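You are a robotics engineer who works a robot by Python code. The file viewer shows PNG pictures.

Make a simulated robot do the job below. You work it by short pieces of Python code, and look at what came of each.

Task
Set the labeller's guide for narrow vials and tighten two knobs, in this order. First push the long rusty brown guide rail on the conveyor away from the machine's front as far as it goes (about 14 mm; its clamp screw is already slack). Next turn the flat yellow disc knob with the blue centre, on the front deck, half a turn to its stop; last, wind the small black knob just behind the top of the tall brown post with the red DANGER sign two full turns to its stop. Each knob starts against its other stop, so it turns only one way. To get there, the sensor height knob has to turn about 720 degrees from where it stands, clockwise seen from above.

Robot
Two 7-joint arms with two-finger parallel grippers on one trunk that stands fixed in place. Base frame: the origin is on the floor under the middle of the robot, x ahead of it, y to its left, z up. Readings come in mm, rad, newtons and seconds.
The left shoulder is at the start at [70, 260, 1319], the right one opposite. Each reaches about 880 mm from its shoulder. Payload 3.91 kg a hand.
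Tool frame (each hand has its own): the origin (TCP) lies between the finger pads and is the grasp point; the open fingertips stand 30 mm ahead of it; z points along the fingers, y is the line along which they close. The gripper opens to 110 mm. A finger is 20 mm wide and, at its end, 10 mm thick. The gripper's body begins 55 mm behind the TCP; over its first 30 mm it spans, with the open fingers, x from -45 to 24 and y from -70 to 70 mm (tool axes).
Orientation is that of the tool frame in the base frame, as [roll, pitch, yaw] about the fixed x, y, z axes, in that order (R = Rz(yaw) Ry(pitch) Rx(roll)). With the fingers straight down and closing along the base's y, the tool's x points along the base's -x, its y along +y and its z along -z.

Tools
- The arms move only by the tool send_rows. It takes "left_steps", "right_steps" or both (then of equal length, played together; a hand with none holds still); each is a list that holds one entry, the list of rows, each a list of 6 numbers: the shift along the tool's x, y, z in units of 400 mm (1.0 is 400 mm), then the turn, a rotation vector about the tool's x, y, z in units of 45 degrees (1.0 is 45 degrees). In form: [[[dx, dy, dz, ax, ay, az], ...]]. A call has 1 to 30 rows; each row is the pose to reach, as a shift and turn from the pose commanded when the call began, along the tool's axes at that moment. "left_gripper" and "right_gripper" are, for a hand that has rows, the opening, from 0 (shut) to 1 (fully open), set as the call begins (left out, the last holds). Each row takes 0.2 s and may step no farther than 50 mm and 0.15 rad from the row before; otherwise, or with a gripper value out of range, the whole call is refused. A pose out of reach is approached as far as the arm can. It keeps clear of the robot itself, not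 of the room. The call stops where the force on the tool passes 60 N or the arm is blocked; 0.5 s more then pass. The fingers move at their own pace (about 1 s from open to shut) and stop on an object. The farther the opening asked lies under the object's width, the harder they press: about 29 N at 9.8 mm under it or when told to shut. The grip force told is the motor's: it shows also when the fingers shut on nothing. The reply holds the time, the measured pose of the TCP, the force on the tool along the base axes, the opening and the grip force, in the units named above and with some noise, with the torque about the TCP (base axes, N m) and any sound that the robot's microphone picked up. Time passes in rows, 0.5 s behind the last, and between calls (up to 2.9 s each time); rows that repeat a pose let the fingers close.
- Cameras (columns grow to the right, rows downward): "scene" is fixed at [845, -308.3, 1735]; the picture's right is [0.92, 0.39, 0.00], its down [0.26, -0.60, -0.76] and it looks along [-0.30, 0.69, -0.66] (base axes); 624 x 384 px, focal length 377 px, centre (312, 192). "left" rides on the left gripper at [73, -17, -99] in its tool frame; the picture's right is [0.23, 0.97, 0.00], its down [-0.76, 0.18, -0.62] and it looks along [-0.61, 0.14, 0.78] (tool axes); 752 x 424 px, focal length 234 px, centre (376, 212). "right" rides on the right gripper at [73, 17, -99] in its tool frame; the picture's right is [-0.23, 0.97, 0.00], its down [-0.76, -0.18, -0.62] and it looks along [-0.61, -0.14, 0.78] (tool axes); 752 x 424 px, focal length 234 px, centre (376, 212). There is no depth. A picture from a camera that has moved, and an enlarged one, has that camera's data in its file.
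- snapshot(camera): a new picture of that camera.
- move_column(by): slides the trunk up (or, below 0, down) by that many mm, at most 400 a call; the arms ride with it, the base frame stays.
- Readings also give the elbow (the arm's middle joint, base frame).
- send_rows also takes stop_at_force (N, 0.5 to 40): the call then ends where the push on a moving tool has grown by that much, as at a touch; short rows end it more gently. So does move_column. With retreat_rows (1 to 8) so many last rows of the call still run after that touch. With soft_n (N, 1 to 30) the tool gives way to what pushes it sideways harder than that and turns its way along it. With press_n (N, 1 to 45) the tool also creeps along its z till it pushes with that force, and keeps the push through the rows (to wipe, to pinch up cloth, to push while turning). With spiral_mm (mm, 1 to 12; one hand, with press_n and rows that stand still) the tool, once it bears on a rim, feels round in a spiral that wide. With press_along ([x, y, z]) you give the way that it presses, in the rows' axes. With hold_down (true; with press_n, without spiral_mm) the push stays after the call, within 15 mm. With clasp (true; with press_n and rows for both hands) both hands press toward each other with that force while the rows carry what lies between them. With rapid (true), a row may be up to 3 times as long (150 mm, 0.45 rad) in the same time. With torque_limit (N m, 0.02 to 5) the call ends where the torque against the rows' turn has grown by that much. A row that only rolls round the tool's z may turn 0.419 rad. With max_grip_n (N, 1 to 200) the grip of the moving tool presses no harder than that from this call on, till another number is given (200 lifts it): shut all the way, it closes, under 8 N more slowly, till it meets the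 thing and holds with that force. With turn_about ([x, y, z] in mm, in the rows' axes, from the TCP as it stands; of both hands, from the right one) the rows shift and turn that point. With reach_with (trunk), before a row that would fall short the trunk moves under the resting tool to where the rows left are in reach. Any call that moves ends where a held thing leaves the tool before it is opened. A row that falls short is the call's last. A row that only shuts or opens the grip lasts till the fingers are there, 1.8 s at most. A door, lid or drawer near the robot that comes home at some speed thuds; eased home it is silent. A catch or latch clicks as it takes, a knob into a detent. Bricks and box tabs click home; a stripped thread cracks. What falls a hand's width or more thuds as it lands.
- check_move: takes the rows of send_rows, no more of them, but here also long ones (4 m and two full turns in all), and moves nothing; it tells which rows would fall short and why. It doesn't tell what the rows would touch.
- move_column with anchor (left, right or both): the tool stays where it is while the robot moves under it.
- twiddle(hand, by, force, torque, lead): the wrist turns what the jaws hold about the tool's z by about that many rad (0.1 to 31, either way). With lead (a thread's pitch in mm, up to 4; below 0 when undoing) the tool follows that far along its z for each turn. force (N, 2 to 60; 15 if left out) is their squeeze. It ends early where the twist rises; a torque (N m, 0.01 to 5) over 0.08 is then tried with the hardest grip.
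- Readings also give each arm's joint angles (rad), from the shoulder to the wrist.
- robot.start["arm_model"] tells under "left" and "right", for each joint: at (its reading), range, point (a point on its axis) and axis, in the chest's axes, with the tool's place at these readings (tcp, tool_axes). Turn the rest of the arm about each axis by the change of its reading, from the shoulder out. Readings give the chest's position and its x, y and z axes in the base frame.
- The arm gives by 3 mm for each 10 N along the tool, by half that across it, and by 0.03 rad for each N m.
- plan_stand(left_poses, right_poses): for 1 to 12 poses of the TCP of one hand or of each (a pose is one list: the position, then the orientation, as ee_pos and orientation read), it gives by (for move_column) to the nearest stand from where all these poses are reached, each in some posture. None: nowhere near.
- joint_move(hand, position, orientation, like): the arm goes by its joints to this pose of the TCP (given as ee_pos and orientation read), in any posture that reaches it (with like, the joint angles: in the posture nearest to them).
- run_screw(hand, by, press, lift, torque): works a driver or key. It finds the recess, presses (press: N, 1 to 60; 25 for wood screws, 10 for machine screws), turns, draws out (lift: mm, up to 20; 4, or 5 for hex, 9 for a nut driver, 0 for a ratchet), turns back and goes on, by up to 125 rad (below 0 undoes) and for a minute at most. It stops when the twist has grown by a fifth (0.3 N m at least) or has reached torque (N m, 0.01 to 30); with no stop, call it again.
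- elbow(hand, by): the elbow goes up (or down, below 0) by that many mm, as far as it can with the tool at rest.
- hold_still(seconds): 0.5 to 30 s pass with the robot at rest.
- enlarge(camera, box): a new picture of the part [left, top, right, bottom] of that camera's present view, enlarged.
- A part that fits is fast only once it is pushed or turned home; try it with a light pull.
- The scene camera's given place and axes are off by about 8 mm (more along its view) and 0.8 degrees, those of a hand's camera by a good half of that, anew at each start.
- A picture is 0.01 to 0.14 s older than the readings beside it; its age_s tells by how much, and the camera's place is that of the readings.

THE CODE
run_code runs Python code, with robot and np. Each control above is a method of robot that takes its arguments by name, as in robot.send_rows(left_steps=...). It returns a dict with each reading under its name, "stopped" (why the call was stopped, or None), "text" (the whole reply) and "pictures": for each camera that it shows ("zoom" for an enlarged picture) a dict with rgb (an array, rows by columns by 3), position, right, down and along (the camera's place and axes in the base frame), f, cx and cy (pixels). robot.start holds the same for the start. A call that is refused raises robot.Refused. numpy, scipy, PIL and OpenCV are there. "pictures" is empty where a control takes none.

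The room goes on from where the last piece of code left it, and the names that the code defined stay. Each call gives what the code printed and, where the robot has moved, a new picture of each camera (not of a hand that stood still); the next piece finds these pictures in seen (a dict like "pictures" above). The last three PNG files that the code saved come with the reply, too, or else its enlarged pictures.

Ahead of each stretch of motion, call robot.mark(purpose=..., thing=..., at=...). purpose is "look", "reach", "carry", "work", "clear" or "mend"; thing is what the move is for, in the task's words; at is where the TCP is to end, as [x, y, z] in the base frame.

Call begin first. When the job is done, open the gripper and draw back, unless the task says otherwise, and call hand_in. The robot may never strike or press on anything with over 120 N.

Request:
begin()

```text
The code runs in /workdir/runs/start0.
time: 0.0
left_ee_pos: [335.1, 445.4, 1422.8]
left_orientation: [3.141, 0.001, -3.141]
left_contact_force: [-0.2, 0.4, -0.5]
left_ft_torque: [-0.01, 0.01, -0.01]
left_grip_width: 110.2
left_grip_force: 0.1
left_joint angles: [0.056, 2.56, 0.274, 1.881, -1.45, 1.028, 2.068]
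left_elbow: [84.2, 459.5, 1644.1]
right_ee_pos: [384.7, 44.8, 1445.4]
right_orientation: [3.141, -0.002, 3.139]
right_contact_force: [0.4, 0.0, -0.4]
right_ft_torque: [-0.01, -0.02, -0.02]
right_grip_width: 109.9
right_grip_force: 0.1
right_joint angles: [2.855, -0.147, -2.131, 1.489, -0.712, 1.318, -2.829]
right_elbow: [190.8, -176.7, 1671.2]
trunk travel left (down, up): [-829.0, 111.0]
chest position: [-0.6, 0.3, 1318.6]
chest axes: [[1.0, 0.0004, -0.0001], [-0.0004, 1.0, -0.0002], [0.0001, 0.0002, 1.0]]
at 0 s; pictures: scene, right, left
```

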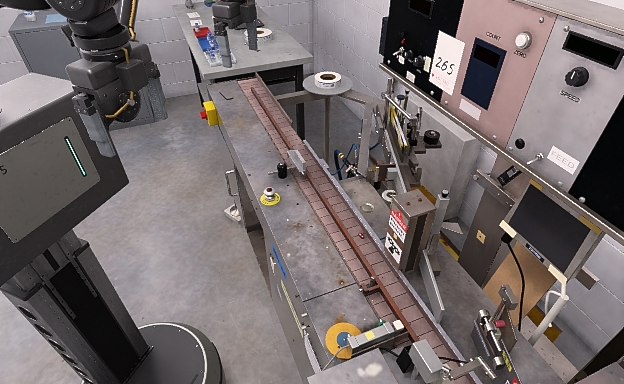

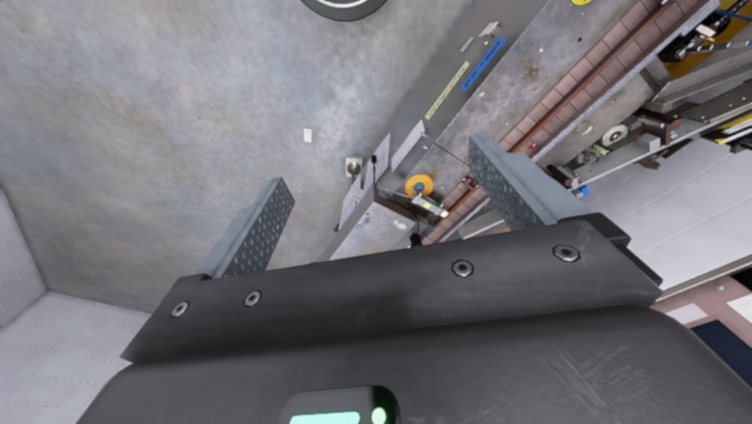

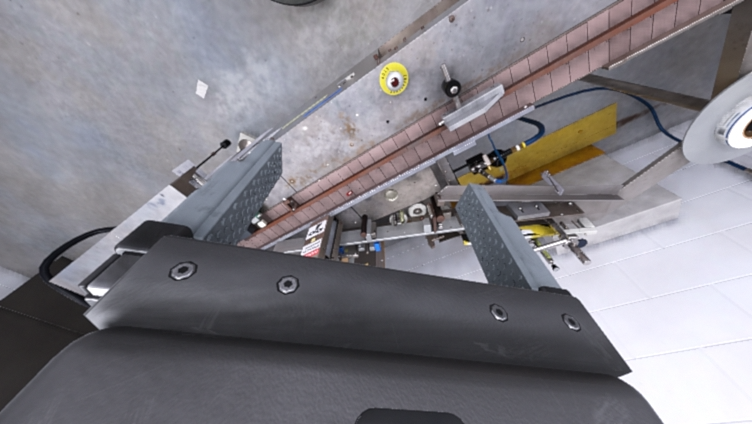

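```python
import numpy as np
from PIL import Image
np.set_printoptions(precision=3,suppress=True)
S=robot.start
print(S.keys())
for k,p in S['pictures'].items():
    print(k,{a:b for a,b in p.items() if a!='rgb'})
print(S['arm_model'])
r=robot.enlarge(camera='scene',box=[290,270,450,384]); print(r['text'])
r=robot.enlarge(camera='scene',box=[350,160,490,280])
r=robot.enlarge(camera='scene',box=[230,120,390,250])
```

```text
dict_keys(['stopped', 'text', 'time', 'left_ee_pos', 'left_orientation', 'left_contact_force', 'left_ft_torque', 'left_grip_width', 'left_grip_force', 'left_joint angles', 'left_elbow', 'right_ee_pos', 'right_orientation', 'right_contact_force', 'right_ft_torque', 'right_grip_width', 'right_grip_force', 'right_joint angles', 'right_elbow', 'trunk travel left (down, up)', 'chest position', 'chest axes', 'pictures', 'arm_model'])
scene {'position': array([ 845. , -308.3, 1735. ]), 'right': array([0.92 , 0.391, 0.   ]), 'down': array([ 0.257, -0.603, -0.755]), 'along': array([-0.295,  0.695, -0.656]), 'f': 376.7, 'cx': 312.0, 'cy': 192.0, 'age_s': 0.103}
right {'position': array([ 311.1,   60.9, 1544.3]), 'right': array([ 0.227,  0.974, -0.001]), 'down': array([ 0.762, -0.177,  0.623]), 'along': array([ 0.607, -0.141, -0.782]), 'f': 233.7, 'cx': 376.0, 'cy': 212.0, 'age_s': 0.042}
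left {'position': array([ 263. ,  427.8, 1521.1]), 'right': array([-0.227,  0.974,  0.   ]), 'down': array([0.762, 0.178, 0.622]), 'along': array([ 0.606,  0.141, -0.783]), 'f': 233.7, 'cx': 376.0, 'cy': 212.0, 'age_s': 0.046}
{'left': {'at': [0.05568, 2.56005, 0.27471, 1.88077, -1.45089, 1.028, 2.06822], 'range': [[-1.15192, 2.96706], [-0.40143, 2.56563], [-2.56563, 2.56563], [0.03491, 2.51327], [-1.46608, 1.46608], [-2.00713, 2.00713], [-3.00197, 3.00197]], 'point': [[69.9, 187.5, 0.1], [69.9, 259.9, 0.1], [64.6, 322.2, 94.9], [81.8, 460.7, 322.1], [303.3, 385.7, 334.4], [334.9, 444.1, 294.3], [334.9, 444.1, 239.3]], 'axis': [[0.0, -1.0, -0.0002], [0.9984, 0.0, 0.0558], [0.0466, -0.5492, -0.8344], [0.3004, 0.8043, -0.5126], [-0.2463, -0.4538, -0.8564], [-0.8789, 0.4769, 0.0], [-0.0001, -0.0002, 1.0]], 'slides': [False, False, False, False, False, False, False], 'tcp': [334.9, 444.1, 104.3], 'tool_axes': [[-1.0, -0.0003, -0.0001], [-0.0003, 1.0, 0.0002], [0.0001, 0.0002, -1.0]]}, 'right': {'at': [2.85606, -0.14696, -2.13175, 1.48911, -0.71175, 1.31685, -2.82953], 'range': [[-1.15192, 2.96706], [-0.40143, 2.56563], [-2.56563, 2.56563], [0.03491, 2.51327], [-1.46608, 1.46608], [-2.00713, 2.00713], [-3.00197, 3.00197]], 'point': [[69.9, -188.1, 0.0], [69.9, -260.4, 0.0], [101.5, -243.8, 107.8], [190.0, -179.1, 350.9], [312.7, 19.8, 336.8], [384.1, 42.9, 317.3], [384.1, 42.9, 262.3]], 'axis': [[0.0, -1.0, -0.0002], [0.9595, 0.0001, -0.2816], [0.2785, 0.1462, 0.9492], [-0.8345, 0.5262, 0.1638], [0.2388, 0.0774, 0.968], [-0.3074, 0.9516, -0.0002], [0.0002, -0.0002, -1.0]], 'slides': [False, False, False, False, False, False, False], 'tcp': [384.1, 42.8, 127.3], 'tool_axes': [[-1.0, -0.0004, -0.0002], [-0.0004, 1.0, -0.0002], [0.0002, -0.0002, -1.0]]}}
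3.37 times; it has an f, cx and cy of its own
at 0 s; pictures: 002_zoom.png, 003_zoom.png, 004_zoom.png
```

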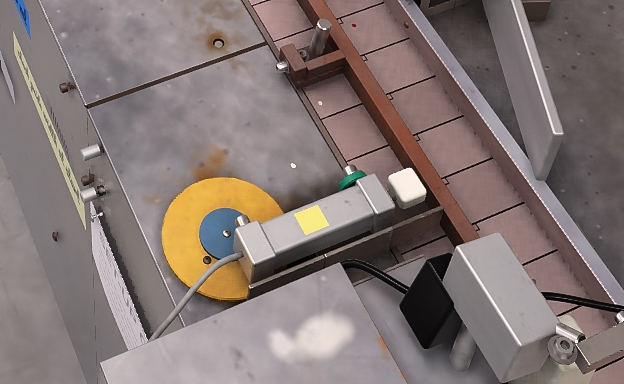

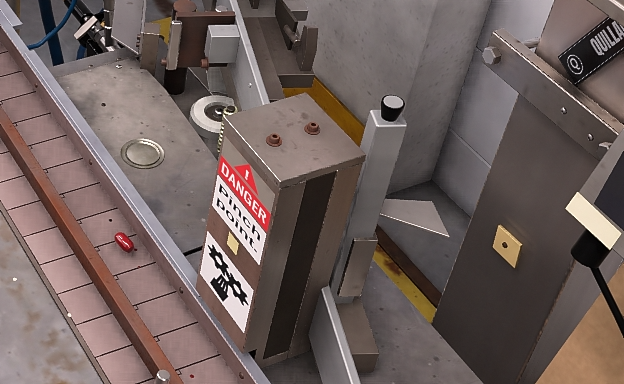

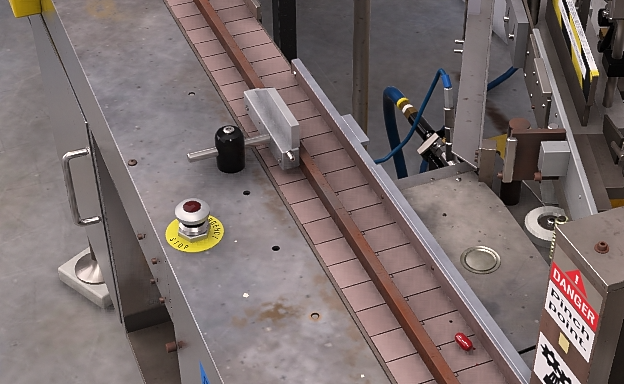

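```python
Z={}
def zoom(cam,box,name):
    r=robot.enlarge(camera=cam,box=box); p=r['pictures']['zoom']; Z[name]=p
    print(name,{a:b for a,b in p.items() if a in('f','cx','cy')},p['rgb'].shape)
    return p
zoom('right',[380,150,500,250],'r1')
zoom('left',[240,170,400,270],'l1')
zoom('left',[360,40,540,160],'l2');
```

```text
r1 {'f': 990.7, 'cx': 104.6, 'cy': 262.9} (424, 752, 3)
l1 {'f': 990.7, 'cx': 613.4, 'cy': 178.1} (424, 752, 3)
l2 {'f': 825.6, 'cx': 114.5, 'cy': 607.7} (424, 752, 3)
at 0 s; pictures: 005_zoom.png, 006_zoom.png, 007_zoom.png
```

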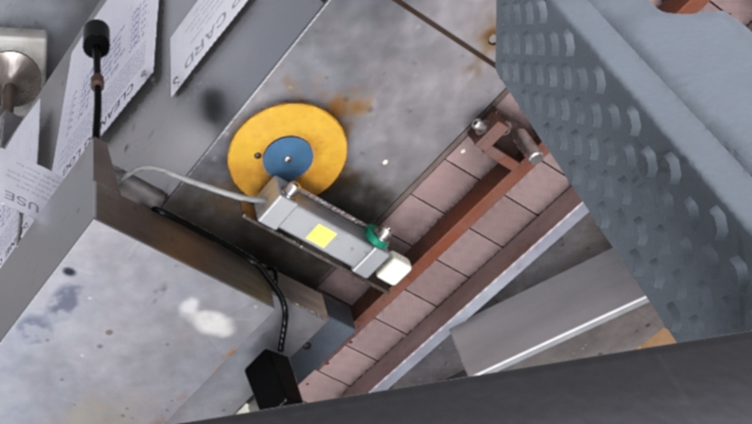

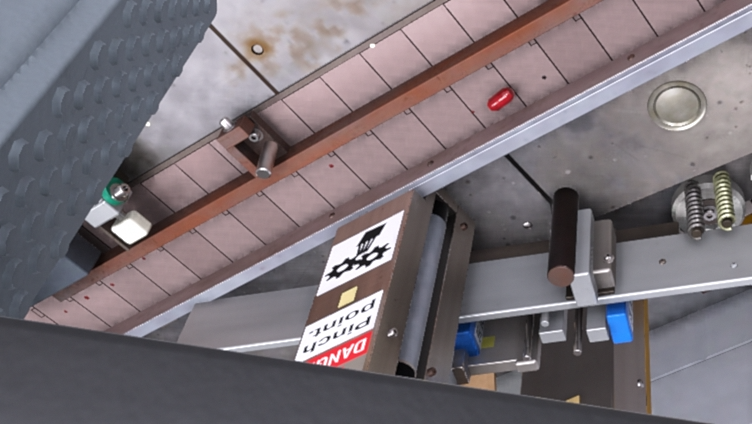

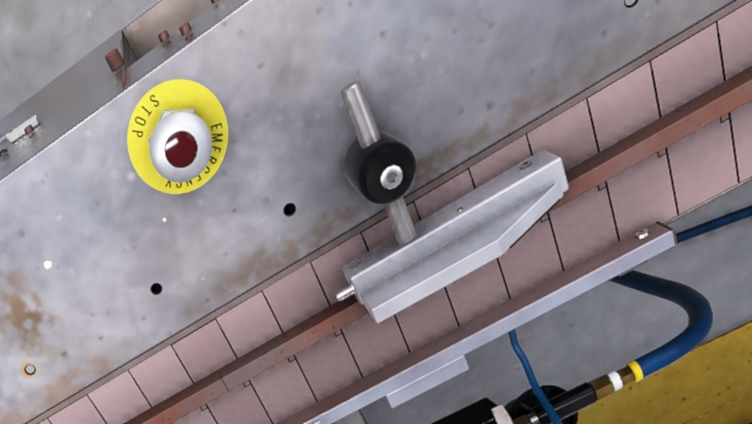

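```python
zoom('scene',[310,300,414,364],'s1')
zoom('scene',[330,250,434,314],'s2')
zoom('scene',[380,175,484,239],'s3');
```

```text
s1 {'f': 2260.4, 'cx': 12.0, 'cy': -648.0} (384, 624, 3)
s2 {'f': 2260.4, 'cx': -108.0, 'cy': -348.0} (384, 624, 3)
s3 {'f': 2260.4, 'cx': -408.0, 'cy': 102.0} (384, 624, 3)
at 0 s; pictures: 008_zoom.png, 009_zoom.png, 010_zoom.png
```

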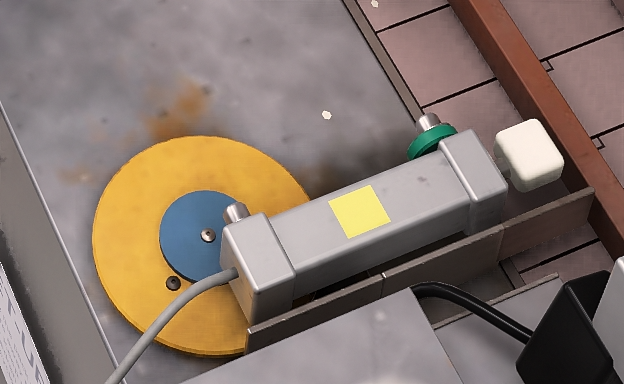

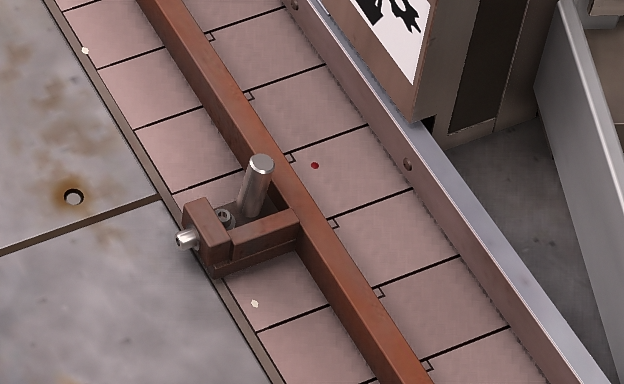

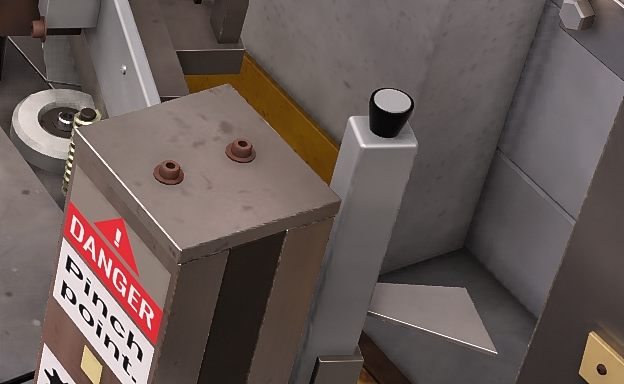

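```python
zoom('scene',[245,140,349,204],'s4')
zoom('scene',[215,65,371,161],'s5')
zoom('scene',[280,195,384,259],'s6');
```

```text
s4 {'f': 2260.4, 'cx': 402.0, 'cy': 312.0} (384, 624, 3)
s5 {'f': 1506.9, 'cx': 388.0, 'cy': 508.0} (384, 624, 3)
s6 {'f': 2260.4, 'cx': 192.0, 'cy': -18.0} (384, 624, 3)
at 0 s; pictures: 011_zoom.png, 012_zoom.png, 013_zoom.png
```

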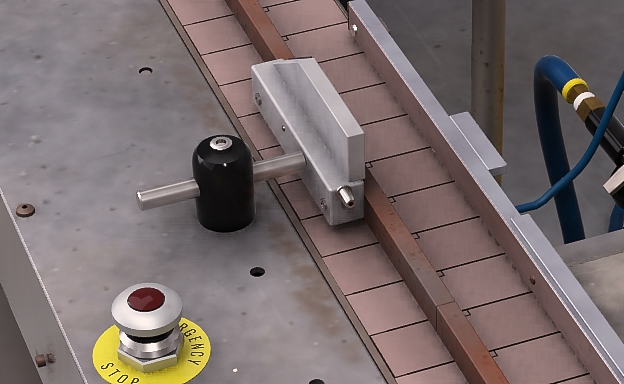

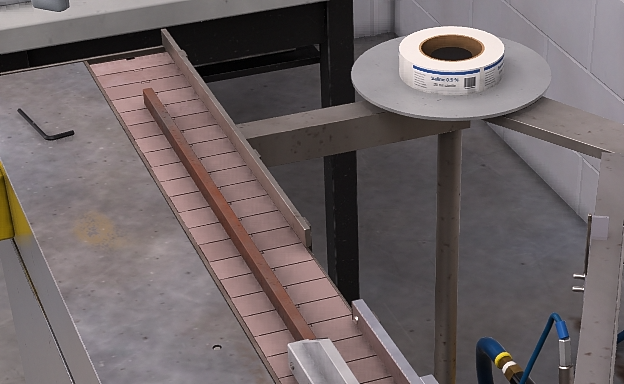

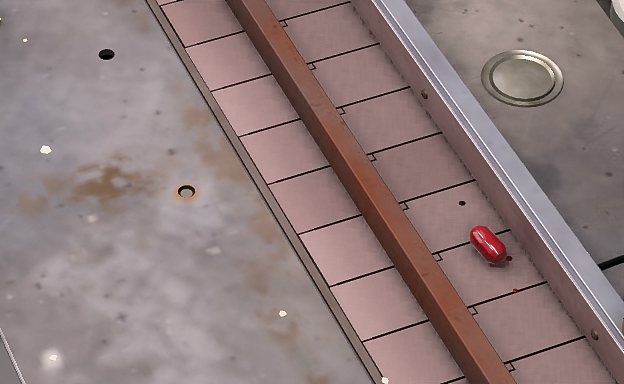

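```python
def ray(p,u,v):
    d=np.array(p['along'])+np.array(p['right'])*(u-p['cx'])/p['f']+np.array(p['down'])*(v-p['cy'])/p['f']
    return np.array(p['position'],float),d/np.linalg.norm(d)
def tri(obs):
    A=np.zeros((3,3));b=np.zeros(3);R=[]
    for n,u,v in obs:
        o,d=ray(Z[n] if isinstance(n,str) else n,u,v);M=np.eye(3)-np.outer(d,d);A+=M;b+=M@o;R.append((o,M))
    x=np.linalg.solve(A,b)
    return x,[round(float(np.linalg.norm(M@(x-o))),1) for o,M in R]
def onz(n,u,v,z):
    o,d=ray(Z[n] if isinstance(n,str) else n,u,v);return o+d*(z-o[2])/d[2]
def proj(p,X):
    p=Z[p] if isinstance(p,str) else p
    q=np.array(X,float)-p['position'];w=q@p['along']
    return np.array([p['cx']+p['f']*(q@p['right'])/w,p['cy']+p['f']*(q@p['down'])/w])
OBS={'disc':[('s1',208,235),('r1',288,159)],
'discscrew':[('s1',173,283),('r1',258,155)],
'wspot':[('s1',326,115),('r1',385,161),('l1',148,124)],
'hole1':[('s2',73,197),('l1',257,49),('r1',493,38)],
'rodtop':[('s2',262,163),('l1',263,172),('r1',536,158)],
'brscrew':[('s2',184,240),('l1',226,124),('r1',479,126)],
'pill':[('s6',488,244),('l1',500,99)],
'estop':[('s4',146,298),('l2',181,149)],
'blackpost':[('s4',221,144),('l2',391,177)],
'hole2':[('s4',257,271),('l2',289,209)],
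'hole3':[('s4',146,70),('l2',630,2)],
'hole4':[('s6',106,54),('l2',156,289)],
'hole5':[('s6',186,191),('l2',29,369)],
'wspot2':[('s6',45,149),('l2',47,265)],
'wspot3':[('s2',85,50),('l1',372,45)],
'pusher':[('s1',530,148),('r1',395,270),('l1',131,227)],
'sticker':[('s1',359,211),('r1',321,236)],
'redspot':[('s2',314,165),('l1',331,166)],
'ring':[('s6',522,77),('l1',677,105)]}
for k,o in OBS.items(): print(k,*tri(o))
```

```text
disc [741.517 110.765 911.2  ] [8.3, 8.3]
discscrew [735.088  89.326 907.801] [8.4, 8.4]
wspot [767.677 182.418 903.364] [7.5, 8.6, 2.0]
hole1 [682.672 262.339 900.87 ] [7.4, 2.2, 8.4]
rodtop [759.426 279.384 945.298] [6.6, 1.9, 7.4]
brscrew [738.049 246.04  923.094] [6.0, 2.3, 7.5]
pill [683.112 440.26  910.585] [1.6, 1.6]
estop [350.419 492.596 935.792] [3.1, 3.1]
blackpost [332.776 623.815 945.025] [1.4, 1.4]
hole2 [374.146 580.222 895.358] [2.1, 2.1]
hole3 [215.034 744.856 887.886] [1.0, 1.0]
hole4 [447.234 503.196 898.479] [2.0, 2.0]
hole5 [528.408 422.486 901.451] [2.7, 2.7]
wspot2 [448.752 422.389 900.559] [2.8, 2.8]
wspot3 [662.697 344.122 904.915] [2.6, 2.6]
pusher [846.384 177.885 938.614] [7.9, 7.4, 1.0]
sticker [794.243 124.721 943.961] [7.9, 7.9]
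redspot [778.36  321.385 907.293] [2.0, 2.0]
ring [662.742 570.574 902.885] [0.7, 0.7]
at 0 s; pictures: none, as the robot has not moved
```

```python
zoom('scene',[335,180,491,276],'s7')
zoom('right',[390,168,461,208],'r2')
zoom('left',[285,210,374,260],'l3');
```

```text
s7 {'f': 1506.9, 'cx': -92.0, 'cy': 48.0} (384, 624, 3)
r2 {'f': 2474.7, 'cx': -148.3, 'cy': 466.2} (424, 752, 3)
l3 {'f': 1974.2, 'cx': 768.9, 'cy': 17.7} (424, 752, 3)
at 0 s; pictures: 014_zoom.png, 015_zoom.png, 016_zoom.png
```

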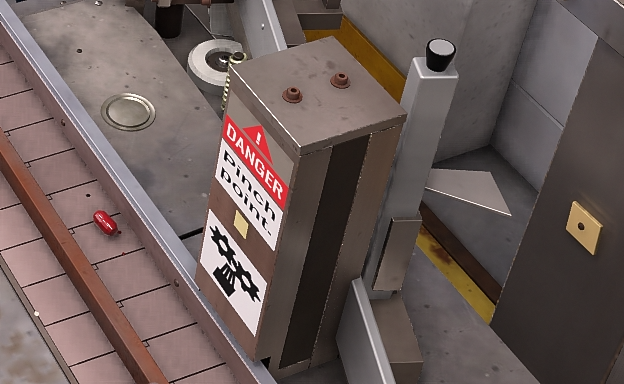

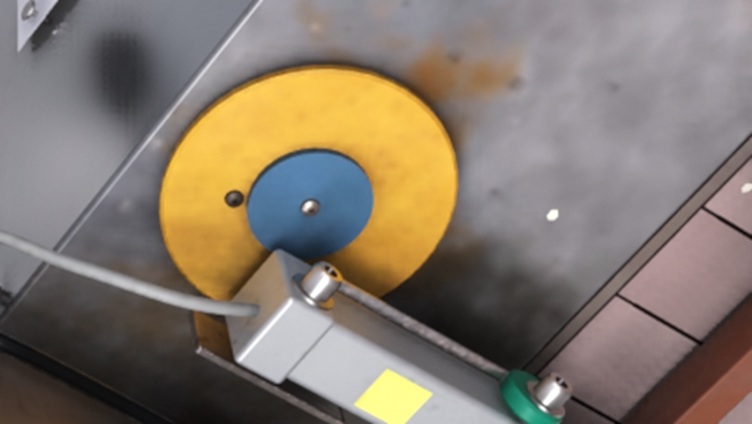

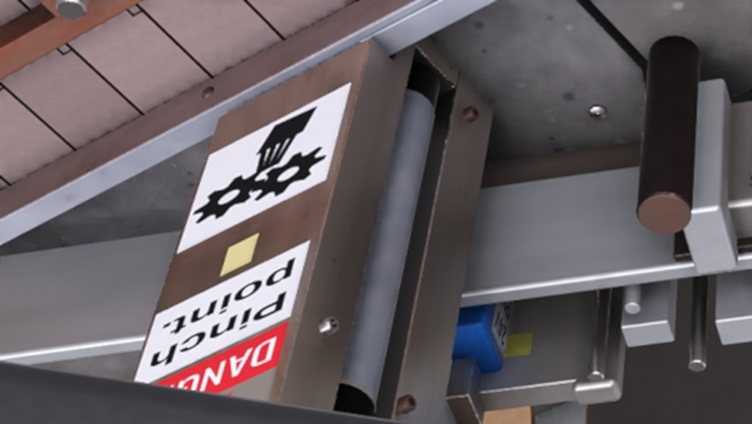

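```python
from scipy.optimize import least_squares
from scipy.spatial.transform import Rotation as Rot
OBS.update({'g_tl':[('s7',209,208),('l3',326,180)],'g_tr':[('s7',266,283),('l3',176,253)],
'g_br':[('s7',255,337),('l3',208,154)],'g_bl':[('s7',199,260),('l3',351,83)],
'p_bl':[('s7',215,176),('l3',310,240)],'p_br':[('s7',274,251),('l3',156,316)],
'st1':[('s1',329,200),('r2',386,370)],'st2':[('s1',371,185),('r2',432,392)],'st3':[('s1',347,238),('r2',355,403)],
'cap_fl':[('s1',222,228),('r2',300,293)],'cap_fr':[('s1',255,293),('r2',238,362)],'cap_br':[('s1',296,276),('r2',282,381)],
'disc':[('s1',208,235),('r2',310,207)],'discscrew':[('s1',173,283),('r2',234,199)],
'wspot':[('s1',326,115),('r2',552,214),('l1',148,124)],
'cable0':[('s1',236,273),('r2',255,310)],'fit1':[('s1',238,209),('r2',329,271)],'plate_f':[('s1',248,328),('r2',198,349)],
})
DECK=['wspot','hole1','hole2','hole3','hole4','hole5','wspot2']
CAM={n:{'s':'scene','r':'right','l':'left'}[n[0]] for n in Z}
def corr(p,c):
    B=np.array([p['right'],p['down'],p['along']]).T
    U,_,Vt=np.linalg.svd(B);B=U@Vt
    B2=B@Rot.from_rotvec(c[3:6]).as_matrix()
    q=dict(p);q['position']=np.array(p['position'])+B@c[:3];q['right'],q['down'],q['along']=B2.T
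    return q
IDX={'scene':0,'right':1,'left':2}
def camof(n): return {'s':'scene','r':'right','l':'left'}[n[0]]
def bundle(verbose=True):
    global C,P,ZD
    keys=list(OBS)
    x0=np.concatenate([np.zeros(18),[900]]+[tri(OBS[k])[0] for k in keys])
    def f(x):
        c=x[:18].reshape(3,6);res=[c[0,:3]/np.array([6,6,9]),c[0,3:]/0.01,c[1,:3]/3.5,c[1,3:]/.006,c[2,:3]/3.5,c[2,3:]/.006]
        cc={}
        for i,k in enumerate(keys):
            X=x[19+3*i:22+3*i]
            for n,u,v in OBS[k]:
                if n not in cc: cc[n]=corr(Z[n],c[IDX[camof(n)]])
                q=cc[n];dist=np.linalg.norm(X-q['position'])
                sig=np.hypot(1.2,q['f']*0.5/dist)
                res.append((proj(q,X)-[u,v])/sig)
            if k in DECK: res.append([(X[2]-x[18])/0.3])
        return np.concatenate(res)
    s=least_squares(f,x0,loss='soft_l1',x_scale='jac')
    C=s.x[:18].reshape(3,6);ZD=s.x[18];P={k:s.x[19+3*i:22+3*i] for i,k in enumerate(keys)}
    if verbose:
        print(C,ZD,s.cost)
        for k in keys: print(k,P[k],[np.round(proj(cz(n),P[k])-[u,v],1).tolist() for n,u,v in OBS[k]])
def cz(n): return corr(Z[n],C[IDX[camof(n)]])
bundle()
```

```text
[[ -4.584  -1.168 -11.441   0.004  -0.005   0.008]
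 [  2.59    1.336   0.453  -0.002   0.007   0.004]
 [ -0.564  -1.806   0.546   0.002  -0.001  -0.003]] 909.4562089478111 14.05301517491666
disc [736.207 110.41  919.524] [[-0.2, 0.2], [0.3, 0.1]]
discscrew [729.959  88.693 916.752] [[-0.0, 0.0], [0.1, 0.0]]
wspot [762.364 182.704 909.475] [[0.4, 0.1], [0.1, -0.2], [-0.1, -0.4]]
hole1 [676.83  261.923 909.414] [[-0.6, -0.2], [-0.2, -0.0], [0.5, 0.9]]
rodtop [753.675 279.257 951.89 ] [[-0.5, 0.2], [0.4, 0.8], [-0.1, -0.1]]
brscrew [732.205 245.93  929.761] [[1.5, -0.9], [-0.5, -0.9], [-0.6, -0.4]]
pill [674.967 437.344 915.549] [[0.0, -0.0], [-0.0, -0.0]]
estop [344.271 486.897 948.517] [[-0.6, 0.2], [0.3, 0.5]]
blackpost [327.53  614.505 960.333] [[-0.0, 0.0], [0.0, 0.0]]
hole2 [367.846 572.507 909.441] [[-0.4, -0.1], [-0.0, 0.4]]
hole3 [213.593 729.139 909.458] [[0.7, -0.2], [-0.2, -0.5]]
hole4 [439.821 497.864 909.449] [[0.2, -0.2], [-0.2, -0.2]]
hole5 [520.466 418.993 909.457] [[-0.4, 0.2], [0.2, 0.4]]
wspot2 [441.211 418.66  909.498] [[0.4, 0.6], [0.4, -0.5]]
wspot3 [654.741 341.749 909.554] [[-0.3, 0.2], [0.2, 0.3]]
pusher [841.568 178.537 943.635] [[-0.8, 0.4], [-0.1, -0.3], [0.5, 2.5]]
sticker [789.054 124.564 951.069] [[-0.1, 0.1], [0.2, 0.1]]
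redspot [770.829 319.248 909.7  ] [[0.3, -0.2], [-0.2, -0.4]]
ring [654.383 566.251 909.252] [[-0.1, 0.1], [0.1, 0.1]]
g_tl [ 754.71   383.472 1017.095] [[0.4, -0.3], [-0.2, -0.4]]
g_tr [ 803.303  334.454 1016.983] [[0.1, -0.1], [-0.1, -0.1]]
g_br [803.774 334.115 964.098] [[-0.2, 0.1], [0.1, 0.2]]
g_bl [754.153 383.431 965.637] [[0.4, -0.3], [-0.2, -0.4]]
p_bl [ 754.718  383.461 1046.697] [[-0.0, 0.0], [0.0, 0.0]]
p_br [ 803.869  334.641 1046.944] [[0.3, -0.2], [-0.2, -0.3]]
st1 [777.394 123.841 951.617] [[-0.8, 0.8], [1.1, 0.5]]
st2 [790.095 136.676 949.991] [[-0.6, 0.6], [0.9, 0.4]]
st3 [788.059 113.19  950.598] [[0.4, -0.4], [-0.6, -0.3]]
cap_fl [744.515 100.683 949.14 ] [[2.1, -1.8], [-4.4, -1.0]]
cap_fr [763.701  80.231 951.397] [[1.5, -1.3], [-2.5, -0.8]]
cap_br [775.146  92.574 949.859] [[0.8, -0.8], [-1.2, -0.5]]
cable0 [753.49   88.723 941.978] [[-0.3, 0.2], [0.4, 0.2]]
fit1 [745.663 112.558 941.084] [[-1.9, 1.6], [3.3, 0.9]]
plate_f [763.969  70.461 942.026] [[-0.9, 0.8], [1.3, 0.5]]
at 0 s; pictures: none, as the robot has not moved
```

```python
ang=np.deg2rad(45)
Nn=np.array([np.cos(ang),np.sin(ang),0]);Uu=np.array([np.sin(ang),-np.cos(ang),0]);Zz=np.array([0,0,1.])
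def M(X): X=np.array(X);return np.array([X@Uu,X@Nn,X[2]])
def W(m): return m[0]*Uu+m[1]*Nn+m[2]*Zz
for k in P: print(k,M(P[k]))
def onplane(n,u,v,nrm,d0):
    o,d=ray(cz(n),u,v);return o+d*(d0-o@nrm)/(d@nrm)
nf=M(P['p_br'])[1]
print('post top FR',M(onplane('s3',180,250,Nn,nf)),'FL',M(onplane('s3',76,125,Nn,nf)))
zt=onplane('s3',180,250,Nn,nf)[2]
print('BR',M(onplane('s3',340,200,Zz,zt)),'BL',M(onplane('s3',231,84,Zz,zt)))
for z in (1080,1100,1120,1140,1160,1180):
    X=onplane('s3',392,100,Zz,z);print('knob',X,M(X))
# column front right edge
for z in (1080,1100,1120,1140,1160): print('colFR top',M(onplane('s3',362,147,Zz,z)))
# deck/conveyor edge
for n,u,v in [('s2',270,384),('s2',42,0),('s6',146,0),('s6',375,384),('s4',158,0),('s4',385,384),('s5',84,63)]:
    print('deckedge',M(onplane(n,u,v,Zz,ZD)))
for n,u,v in [('s1',93,235),('s1',195,135),('s1',220,356),('s1',120,170),('s1',280,165),('r2',160,210),('r2',457,180),('r2',320,68)]:
    X=onplane(n,u,v,Zz,915.5);print('rim',M(X),np.linalg.norm((X-P['disc'])[:2]))
```

```text
disc [442.505 598.649 919.524]
discscrew [453.444 578.874 916.752]
wspot [409.881 668.264 909.475]
hole1 [293.384 663.799 909.414]
rodtop [335.465 730.393 951.89 ]
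brscrew [343.848 691.646 929.761]
pill [168.025 786.523 915.549]
estop [-100.852  587.725  948.517]
blackpost [-202.922  666.119  960.333]
hole2 [-144.717  664.93   909.441]
hole3 [-364.546  666.612  909.458]
hole4 [-41.042 663.043 909.449]
hole5 [ 71.752 664.298 909.457]
wspot2 [ 15.946 608.021 909.498]
wspot3 [221.318 704.625 909.554]
pusher [468.834 721.323 943.635]
sticker [469.865 646.025 951.069]
redspot [319.316 770.801 909.7  ]
ring [ 62.319 863.118 909.252]
g_tl [ 262.505  804.816 1017.095]
g_tr [ 331.527  804.516 1016.983]
g_br [332.099 804.609 964.098]
g_bl [262.14  804.393 965.637]
p_bl [ 262.519  804.814 1046.697]
p_br [ 331.794  805.048 1046.944]
st1 [462.132 637.269 951.617]
st2 [462.037 655.326 949.991]
st3 [477.204 637.279 950.598]
cap_fl [455.258 597.645 949.14 ]
cap_fr [483.286 596.751 951.397]
cap_br [482.652 613.571 949.859]
cable0 [470.061 595.534 941.978]
fit1 [447.673 606.855 941.084]
plate_f [490.385 590.031 942.026]
post top FR [ 333.819  805.048 1137.707] FL [ 258.258  805.048 1139.66 ]
BR [ 334.11   877.741 1137.707] BL [ 258.894  878.727 1137.707]
knob [ 869.226  526.423 1080.   ] [ 242.398  986.873 1080.   ]
knob [ 868.461  500.985 1100.   ] [ 259.845  968.345 1100.   ]
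knob [ 867.697  475.547 1120.   ] [ 277.292  949.817 1120.   ]
knob [ 866.932  450.109 1140.   ] [ 294.739  931.288 1140.   ]
knob [ 866.167  424.671 1160.   ] [ 312.185  912.76  1160.   ]
knob [ 865.403  399.232 1180.   ] [ 329.632  894.232 1180.   ]
colFR top [ 263.323  955.228 1080.   ]
colFR top [ 280.139  937.654 1100.   ]
colFR top [ 296.954  920.079 1120.   ]
colFR top [ 313.77   902.505 1140.   ]
colFR top [ 330.586  884.931 1160.   ]
deckedge [407.36  698.972 909.456]
deckedge [185.854 699.082 909.456]
deckedge [-74.17  699.18  909.456]
deckedge [221.573 699.47  909.456]
deckedge [-440.573  698.073  909.456]
deckedge [-26.409 697.616 909.456]
deckedge [-1048.667   697.269   909.456]
rim [423.751 558.842 915.5  ] 44.00328162298782
rim [400.641 613.448 915.5  ] 44.403398310646295
rim [484.849 583.362 915.5  ] 45.018331578445775
rim [403.012 579.549 915.5  ] 43.8696959488549
rim [425.137 638.893 915.5  ] 43.83209315379919
rim [468.835 562.891 915.5  ] 44.40560674105611
rim [413.61 632.12 915.5 ] 44.2181310558353
rim [405.337 573.359 915.5  ] 44.95633574302278
at 0 s; pictures: none, as the robot has not moved
```

```python
AM=S['arm_model']
def fk(h,q,all=False):
    m=AM[h];R=np.eye(3);t=np.zeros(3);pts=[];axs=[]
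    for i in range(7):
        a=np.array(m['axis'][i]);a=a/np.linalg.norm(a);p=np.array(m['point'][i])
        pts.append(R@p+t);axs.append(R@a)
        Ri=Rot.from_rotvec(a*(q[i]-m['at'][i])).as_matrix()
        t=t+R@(p-Ri@p);R=R@Ri
    T=R@np.array(m['tcp'])+t;RR=R@np.array(m['tool_axes']).T
    return (T,RR,np.array(pts),np.array(axs)) if all else (T,RR)
for h in('left','right'):
    T,RR,pts,axs=fk(h,np.zeros(7),True);print(h,T,RR,pts,axs,sep='\n')
def rpy(R): return Rot.from_matrix(R).as_euler('xyz').tolist()
def Rof(o): return Rot.from_euler('xyz',o).as_matrix()
for name,p in [('disc',[736,110,942]),('knob',[867,448,1150]),('rail',W([100,720,945]).tolist())]:
  for yaw in (0,0.8,1.57,2.4,3.14,-2.4,-1.57,-0.8):
    out=[]
    for h in('left','right'):
        r=robot.plan_stand(**{h+'_poses':[p+[np.pi,0,yaw]]});out.append(r.get('by'))
    print(name,yaw,out)
print(r)
```

```text
left
[  70.086  259.981 -877.98 ]
[[-1. -0.  0.]
 [-0.  1.  0.]
 [-0.  0. -1.]]
[[  69.9    187.5      0.1  ]
 [  69.899  259.9      0.1  ]
 [  69.915  259.997 -113.462]
 [ 100.942  259.94  -378.293]
 [  69.953  260.062 -610.41 ]
 [  70.031  259.991 -687.98 ]
 [  70.06   259.996 -742.98 ]]
[[ 0. -1. -0.]
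 [ 1.  0.  0.]
 [-0. -0.  1.]
 [ 0. -1. -0.]
 [ 1.  0.  0.]
 [ 0. -1. -0.]
 [-0. -0.  1.]]
right
[  70.043 -260.322 -878.048]
[[-1.  0.  0.]
 [ 0.  1.  0.]
 [-0.  0. -1.]]
[[  69.9   -188.1      0.   ]
 [  69.904 -260.4     -0.028]
 [  69.946 -260.384 -113.584]
 [ 100.978 -260.354 -378.448]
 [  69.968 -260.272 -610.512]
 [  70.018 -260.291 -688.048]
 [  70.038 -260.289 -743.048]]
[[ 0. -1. -0.]
 [-1.  0. -0.]
 [ 0.  0. -1.]
 [-0. -1. -0.]
 [-1.  0. -0.]
 [-0. -1. -0.]
 [ 0.  0. -1.]]
disc 0 [None, None]
disc 0.8 [None, None]
disc 1.57 [None, None]
disc 2.4 [None, None]
disc 3.14 [None, None]
disc -2.4 [None, None]
disc -1.57 [None, None]
disc -0.8 [None, None]
knob 0 [None, None]
knob 0.8 [None, None]
knob 1.57 [None, None]
knob 2.4 [None, None]
knob 3.14 [None, None]
knob -2.4 [None, None]
knob -1.57 [None, None]
knob -0.8 [None, None]
rail 0 [-100.0, None]
rail 0.8 [-100.0, None]
rail 1.57 [-100.0, None]
rail 2.4 [-100.0, None]
rail 3.14 [-100.0, None]
rail -2.4 [-100.0, None]
rail -1.57 [-100.0, None]
rail -0.8 [-100.0, None]
{'stopped': None, 'text': 'by: None', 'by': None, 'pictures': {}}
at 0 s; pictures: scene
```

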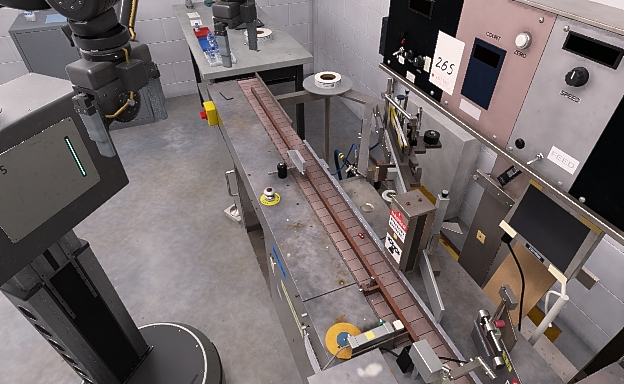

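```python
zoom('left',[390,110,479,160],'l4')
zoom('left',[262,180,333,220],'l5')
zoom('scene',[330,288,486,384],'s8');
```

```text
l4 {'f': 1974.2, 'cx': -118.3, 'cy': 862.6} (424, 752, 3)
l5 {'f': 2474.7, 'cx': 1207.4, 'cy': 339.1} (424, 752, 3)
s8 {'f': 1506.9, 'cx': -72.0, 'cy': -384.0} (384, 624, 3)
at 0 s; pictures: 066_zoom.png, 067_zoom.png, 068_zoom.png
```

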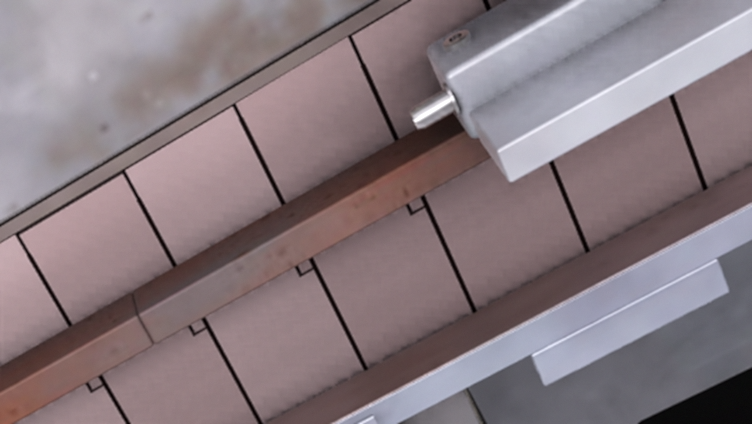

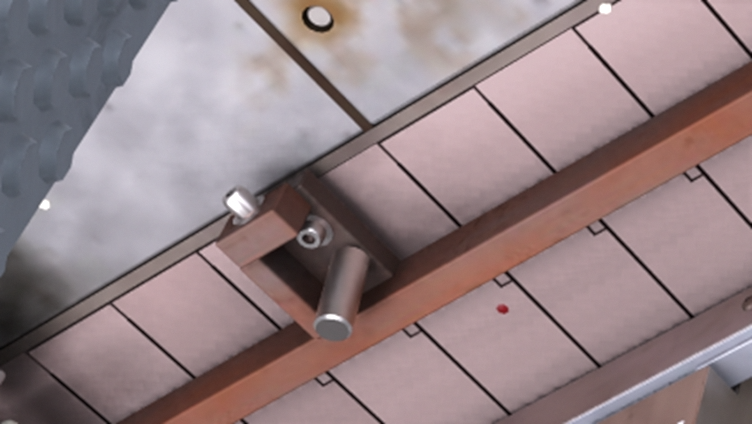

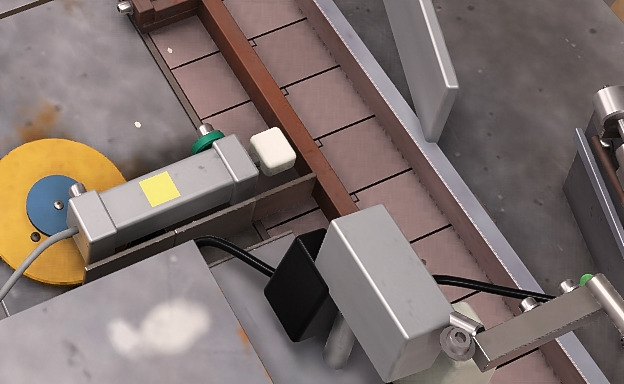

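```python
def T2(*obs):
    x,e=tri([(cz(n),u,v) for n,u,v in obs]);return M(x),e
print('seam top front',T2(('s4',437,307),('l4',136,318)))
print('seam top back',T2(('s4',456,301),('l4',154,343)))
print('seam bot front',T2(('s4',437,332),('l4',133,292)))
print('back wall screw',T2(('s2',407,163),('l3',207,92)))
print('box corner',T2(('s8',194,241),('r1',272,305)),T2(('s1',410,288),('r1',272,305)))
def Rtool(az,tilt,roll=0):
    # z leans by tilt from straight down towards azimuth az; roll=0: camera (tool +x) on the upper/forward side
    h=np.array([np.cos(az),np.sin(az),0]);z=h*np.sin(tilt)-Zz*np.cos(tilt)
    x=h*np.cos(tilt)+Zz*np.sin(tilt);y=np.cross(z,x)
    return np.array([x,y,z]).T@Rot.from_rotvec([0,0,roll]).as_matrix()
D=np.deg2rad
for tilt in (10,20,30,45):
    out=[]
    for az in (-60,-30,0,30,60):
        r=robot.plan_stand(left_poses=[[736,110,940]+rpy(Rtool(D(az),D(tilt)))]);out.append(r['by'])
    print('disc',tilt,out)
for tilt in (40,50,60,75,90):
    out=[]
    for az in (-40,-25,-10,13,35,50,65):
        R=Rtool(D(az),D(tilt));p=np.array([867,448,1135])-R[:,2]*18
        r=robot.plan_stand(left_poses=[p.tolist()+rpy(R)]);out.append(r['by'])
    print('knob',tilt,out)
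```

```text
seam top front (array([-51.819, 739.366, 931.103]), [0.4, 0.4])
seam top back (array([-52.767, 750.594, 930.582]), [0.2, 0.2])
seam bot front (array([-52.841, 739.64 , 911.698]), [0.2, 0.2])
back wall screw (array([342.471, 802.113, 923.802]), [0.0, 0.0])
box corner (array([519.894, 633.58 , 989.715]), [1.8, 1.8]) (array([519.542, 633.272, 990.284]), [1.8, 1.8])
disc 10 [None, -200.0, -200.0, None, None]
disc 20 [-200.0, -200.0, -200.0, -200.0, None]
disc 30 [-200.0, -200.0, -200.0, -200.0, None]
disc 45 [-200.0, -200.0, -200.0, -200.0, None]
knob 40 [None, None, None, None, None, None, None]
knob 50 [None, None, None, None, None, None, None]
knob 60 [None, None, None, 0.0, -100.0, None, None]
knob 75 [None, None, -100.0, -100.0, -100.0, None, None]
solution.py:74: UserWarning: Gimbal lock detected. Setting third angle to zero since it is not possible to uniquely determine all angles.
knob 90 [None, None, -100.0, -100.0, -100.0, None, None]
at 0 s; pictures: scene
```

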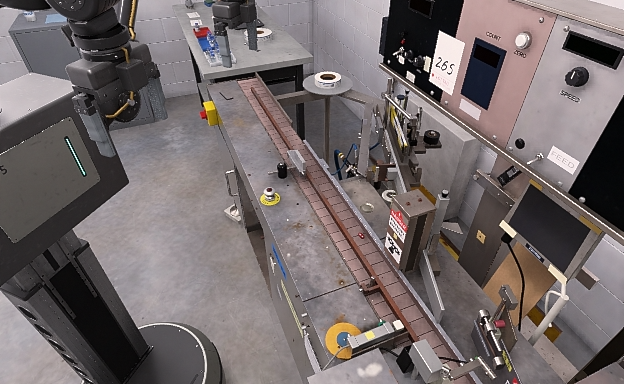

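```python
zoom('right',[574,240,752,400],'r3')
zoom('scene',[400,0,624,200],'s9')
zoom('scene',[450,130,624,300],'s10');
```

```text
r3 {'f': 619.2, 'cx': -244.4, 'cy': -74.2} (424, 752, 3)
s9 {'f': 723.3, 'cx': 25.0, 'cy': 368.6} (384, 624, 3)
s10 {'f': 851.0, 'cx': -80.8, 'cy': 140.0} (384, 624, 3)
at 0 s; pictures: 125_zoom.png, 126_zoom.png, 127_zoom.png
```

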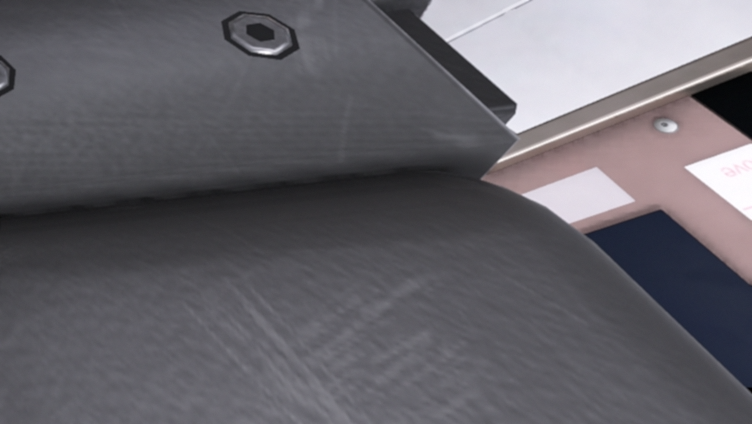

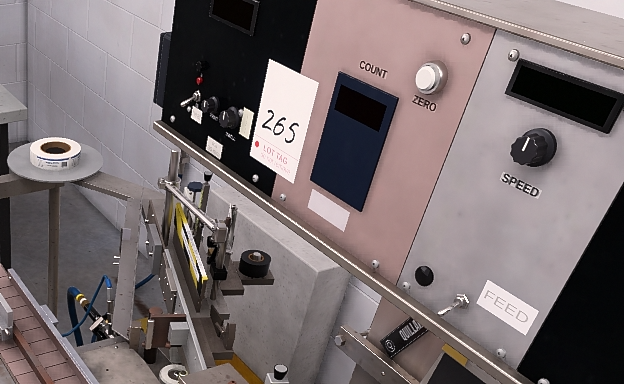

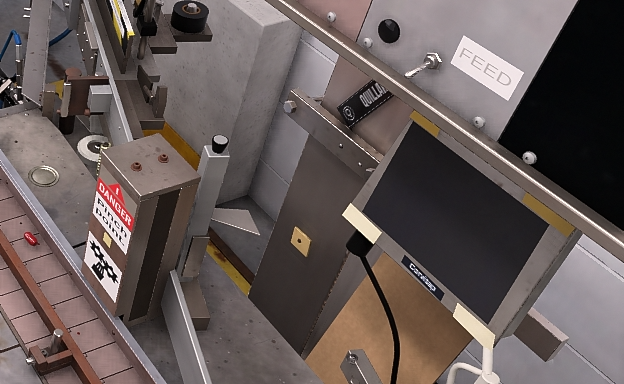

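```python
print('panel screw',T2(('s9',283,198),('r3',665,125)))
print('display BL',T2(('s9',310,179),('r3',662,210)))
print('label BL',T2(('s9',307,206),('r3',596,168)))
from scipy.spatial.transform import Slerp
CMD={'p':np.array(S['left_ee_pos'],float),'R':Rof(S['left_orientation'])}
def rows_of(poses):
    return [np.concatenate([CMD['R'].T@(np.array(p)-CMD['p'])/400,Rot.from_matrix(CMD['R'].T@R).as_rotvec()/(np.pi/4)]).tolist() for p,R in poses]
def seg(a,b,step=35,astep=0.11,n=None):
    (p0,R0),(p1,R1)=a,b;rv=Rot.from_matrix(R0.T@R1).as_rotvec()
    if n is None: n=max(1,int(np.ceil(max(np.linalg.norm(p1-p0)/step,np.linalg.norm(rv)/astep))))
    return [(p0+(p1-p0)*i/n,R0@Rot.from_rotvec(rv*i/n).as_matrix()) for i in range(1,n+1)]
def cur(): return (CMD['p'].copy(),CMD['R'].copy())
LAST={}
def report(r):
    p=np.array(r['left_ee_pos']);R=Rof(r['left_orientation'])
    print('t',r['time'],'stop',r['stopped'],'| tcp M',M(p).round(1),'err',M(p-CMD['p']).round(1),'aerr',np.rad2deg(Rot.from_matrix(CMD['R'].T@R).as_rotvec()).round(1),'F',M(r['left_contact_force']).round(1),'T',M(r['left_ft_torque']).round(2),'grip',r['left_grip_width'],r['left_grip_force'])
def go(poses,grip=None,**kw):
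    if grip is not None: kw['left_gripper']=grip
    r=robot.send_rows(left_steps=[rows_of(poses)],**kw)
    if r['stopped'] or 'press_n' in kw or 'soft_n' in kw:
        CMD['p']=np.array(r['left_ee_pos'],float);CMD['R']=Rof(r['left_orientation'])
    else: CMD['p'],CMD['R']=np.array(poses[-1][0],float),poses[-1][1]
    LAST['r']=r;report(r);return r
def chk(poses): print(robot.check_move(left_steps=[rows_of(poses)])['text'])
Rrail=Rtool(D(45),D(15))
tip=W([130,715,960]);pend=tip-Rrail[:,2]*30
p0=CMD['p'].copy()
path=[]
NP=24
for i in range(1,NP+1):
    s=i/NP
    c1=np.array([450,440,1380.]);c2=np.array([pend[0]-20,pend[1],1250.])
    p=(1-s)**3*p0+3*s*(1-s)**2*c1+3*s*s*(1-s)*c2+s**3*pend
    yaw=D(180-135*s)
    tilt=D(15*s+26*np.sin(np.pi*s));az=D(45*s**3)
    R=Rot.from_rotvec(np.array([np.sin(az),-np.cos(az),0])*tilt).as_matrix()@Rtool(yaw,0)
    path.append((p,R))
def handcam(p,R):
    return dict(position=p+R@[73,-17,-99],right=R@[.227,.974,0],down=R@[-.762,.178,-.622],along=R@[-.606,.141,.783],f=233.7,cx=376,cy=212)
for i,(p,R) in enumerate(path): print(i,p.round(),proj(handcam(p,R),[867,448,1140]).round(),proj(handcam(p,R),[736,110,916]).round())
chk(path)
```

```text
panel screw (array([ 161.462,  991.842, 1302.345]), [1.0, 1.0])
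display BL (array([ 200.277,  989.733, 1345.823]), [0.5, 0.5])
label BL (array([ 206.859,  989.915, 1312.833]), [0.3, 0.3])
0 [ 349.  445. 1417.] [355. 277.] [254. 182.]
1 [ 364.  444. 1410.] [372. 263.] [266. 176.]
2 [ 378.  442. 1403.] [388. 249.] [274. 169.]
3 [ 393.  441. 1394.] [401. 235.] [280. 164.]
4 [ 407.  439. 1384.] [413. 222.] [284. 160.]
5 [ 421.  437. 1374.] [423. 210.] [286. 157.]
6 [ 435.  435. 1362.] [432. 198.] [287. 157.]
7 [ 448.  433. 1349.] [440. 187.] [288. 160.]
8 [ 462.  431. 1336.] [447. 177.] [289. 165.]
9 [ 475.  429. 1321.] [455. 169.] [291. 172.]
10 [ 487.  427. 1305.] [463. 162.] [296. 182.]
11 [ 499.  425. 1288.] [473. 156.] [302. 193.]
12 [ 511.  423. 1270.] [484. 151.] [311. 205.]
13 [ 522.  421. 1250.] [499. 146.] [323. 217.]
14 [ 532.  419. 1230.] [518. 140.] [337. 230.]
15 [ 542.  417. 1208.] [542. 133.] [353. 241.]
16 [ 551.  415. 1185.] [575. 122.] [373. 252.]
17 [ 560.  413. 1161.] [621. 104.] [394. 263.]
18 [ 567.  412. 1135.] [689.  75.] [419. 272.]
19 [ 574.  411. 1109.] [803.  23.] [447. 280.]
20 [ 580.  410. 1081.] [1048.  -94.] [478. 288.]
21 [ 585.  409. 1052.] [2028. -571.] [514. 296.]
22 [ 589.  408. 1021.] [-2414.  1591.] [557. 304.]
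23 [592. 408. 989.] [-304.  559.] [609. 314.]
left hand would fall short: row 24 (row 24: joint 1, 2 at its end (1 is at the shoulder); short by 27.0 mm and 0.105 rad; another posture of the arm reaches the last pose; with reach_with the robot looks for a place from which the rows are in reach)
at 0 s; pictures: scene
```

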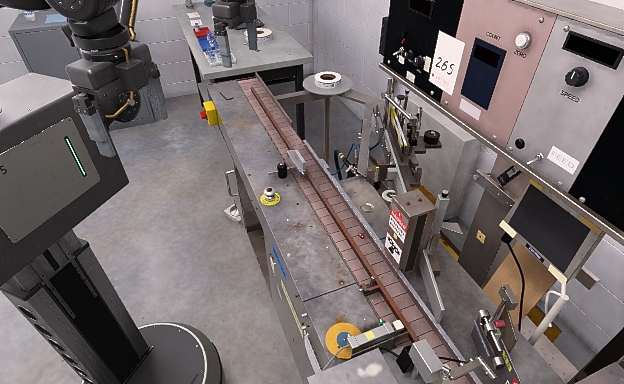

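```python
RNG=np.array(AM['left']['range']);CH=np.array([-0.3,0.3,1318.6])
def ik(p,R,q0,ch=None,w=3.0):
    ch=CH if ch is None else ch
    def f(q):
        T,RR=fk('left',q)
        return np.concatenate([T+ch-p,300*Rot.from_matrix(R.T@RR).as_rotvec(),w*0.3*(q-q0)])
    s=least_squares(f,np.clip(q0,RNG[:,0]+.06,RNG[:,1]-.06),bounds=(RNG[:,0]+.05,RNG[:,1]-.05))
    return s.x,np.linalg.norm(s.fun[:6])
qs=np.array(S['left_joint angles'])
qn=np.array([1.2,0.6,-1.2,1.0,0,0,0])
for name,(p,R) in [('p12',path[12]),('p14',path[14]),('rail',path[-1]),('disc',(np.array([715,115,942.]),Rtool(D(-35),D(30)))),('knob',(np.array([850,444,1150.]),Rtool(D(13),D(65))))]:
    for q3 in (-0.6,-1.2,-1.8):
        q0=qn.copy();q0[2]=q3
        q,e=ik(p,R,q0);T,RR,pts,_=fk('left',q,True);print(name,q.round(2),round(e,2),'elbow',(pts[3]+CH).round())
```

```text
p12 [ 2.37  1.09 -1.95  2.13 -1.42 -0.05  1.29] 0.02 elbow [ 217.  583. 1454.]
p12 [ 2.37  1.09 -1.95  2.13 -1.42 -0.05  1.29] 0.02 elbow [ 217.  583. 1454.]
p12 [ 2.37  1.09 -1.95  2.13 -1.42 -0.05  1.29] 0.01 elbow [ 217.  583. 1454.]
p14 [ 2.18  1.06 -1.87  2.09 -1.42 -0.17  1.09] 0.02 elbow [ 248.  575. 1433.]
p14 [ 2.18  1.06 -1.87  2.09 -1.42 -0.17  1.09] 0.01 elbow [ 248.  575. 1433.]
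p14 [ 2.18  1.06 -1.87  2.09 -1.42 -0.17  1.09] 0.01 elbow [ 248.  575. 1433.]
rail [ 1.44  0.77 -1.6   1.44 -1.42 -0.34 -0.12] 0.01 elbow [ 361.  501. 1281.]
rail [ 1.55  0.76 -1.8   1.47 -1.31 -0.25 -0.07] 0.01 elbow [ 365.  498. 1305.]
rail [ 1.76  0.68 -2.21  1.52 -1.06 -0.09  0.05] 0.0 elbow [ 377.  480. 1357.]
disc [ 1.41  0.27 -1.84  1.06 -0.71 -0.09 -1.39] 0.01 elbow [ 436.  333. 1252.]
disc [ 1.53  0.22 -2.17  1.1  -0.52  0.03 -1.16] 0.0 elbow [ 444.  318. 1288.]
disc [ 1.63  0.14 -2.46  1.13 -0.3   0.1  -0.93] 0.0 elbow [ 448.  294. 1316.]
knob [ 1.49  0.65 -1.61  0.96 -0.39 -0.48 -1.33] 0.0 elbow [ 388.  466. 1292.]
knob [ 1.64  0.62 -1.98  0.96 -0.34 -0.4  -1.05] 0.0 elbow [ 395.  456. 1328.]
knob [ 1.76  0.54 -2.35  0.97 -0.27 -0.33 -0.76] 0.0 elbow [ 404.  435. 1361.]
at 0 s; pictures: none, as the robot has not moved
```

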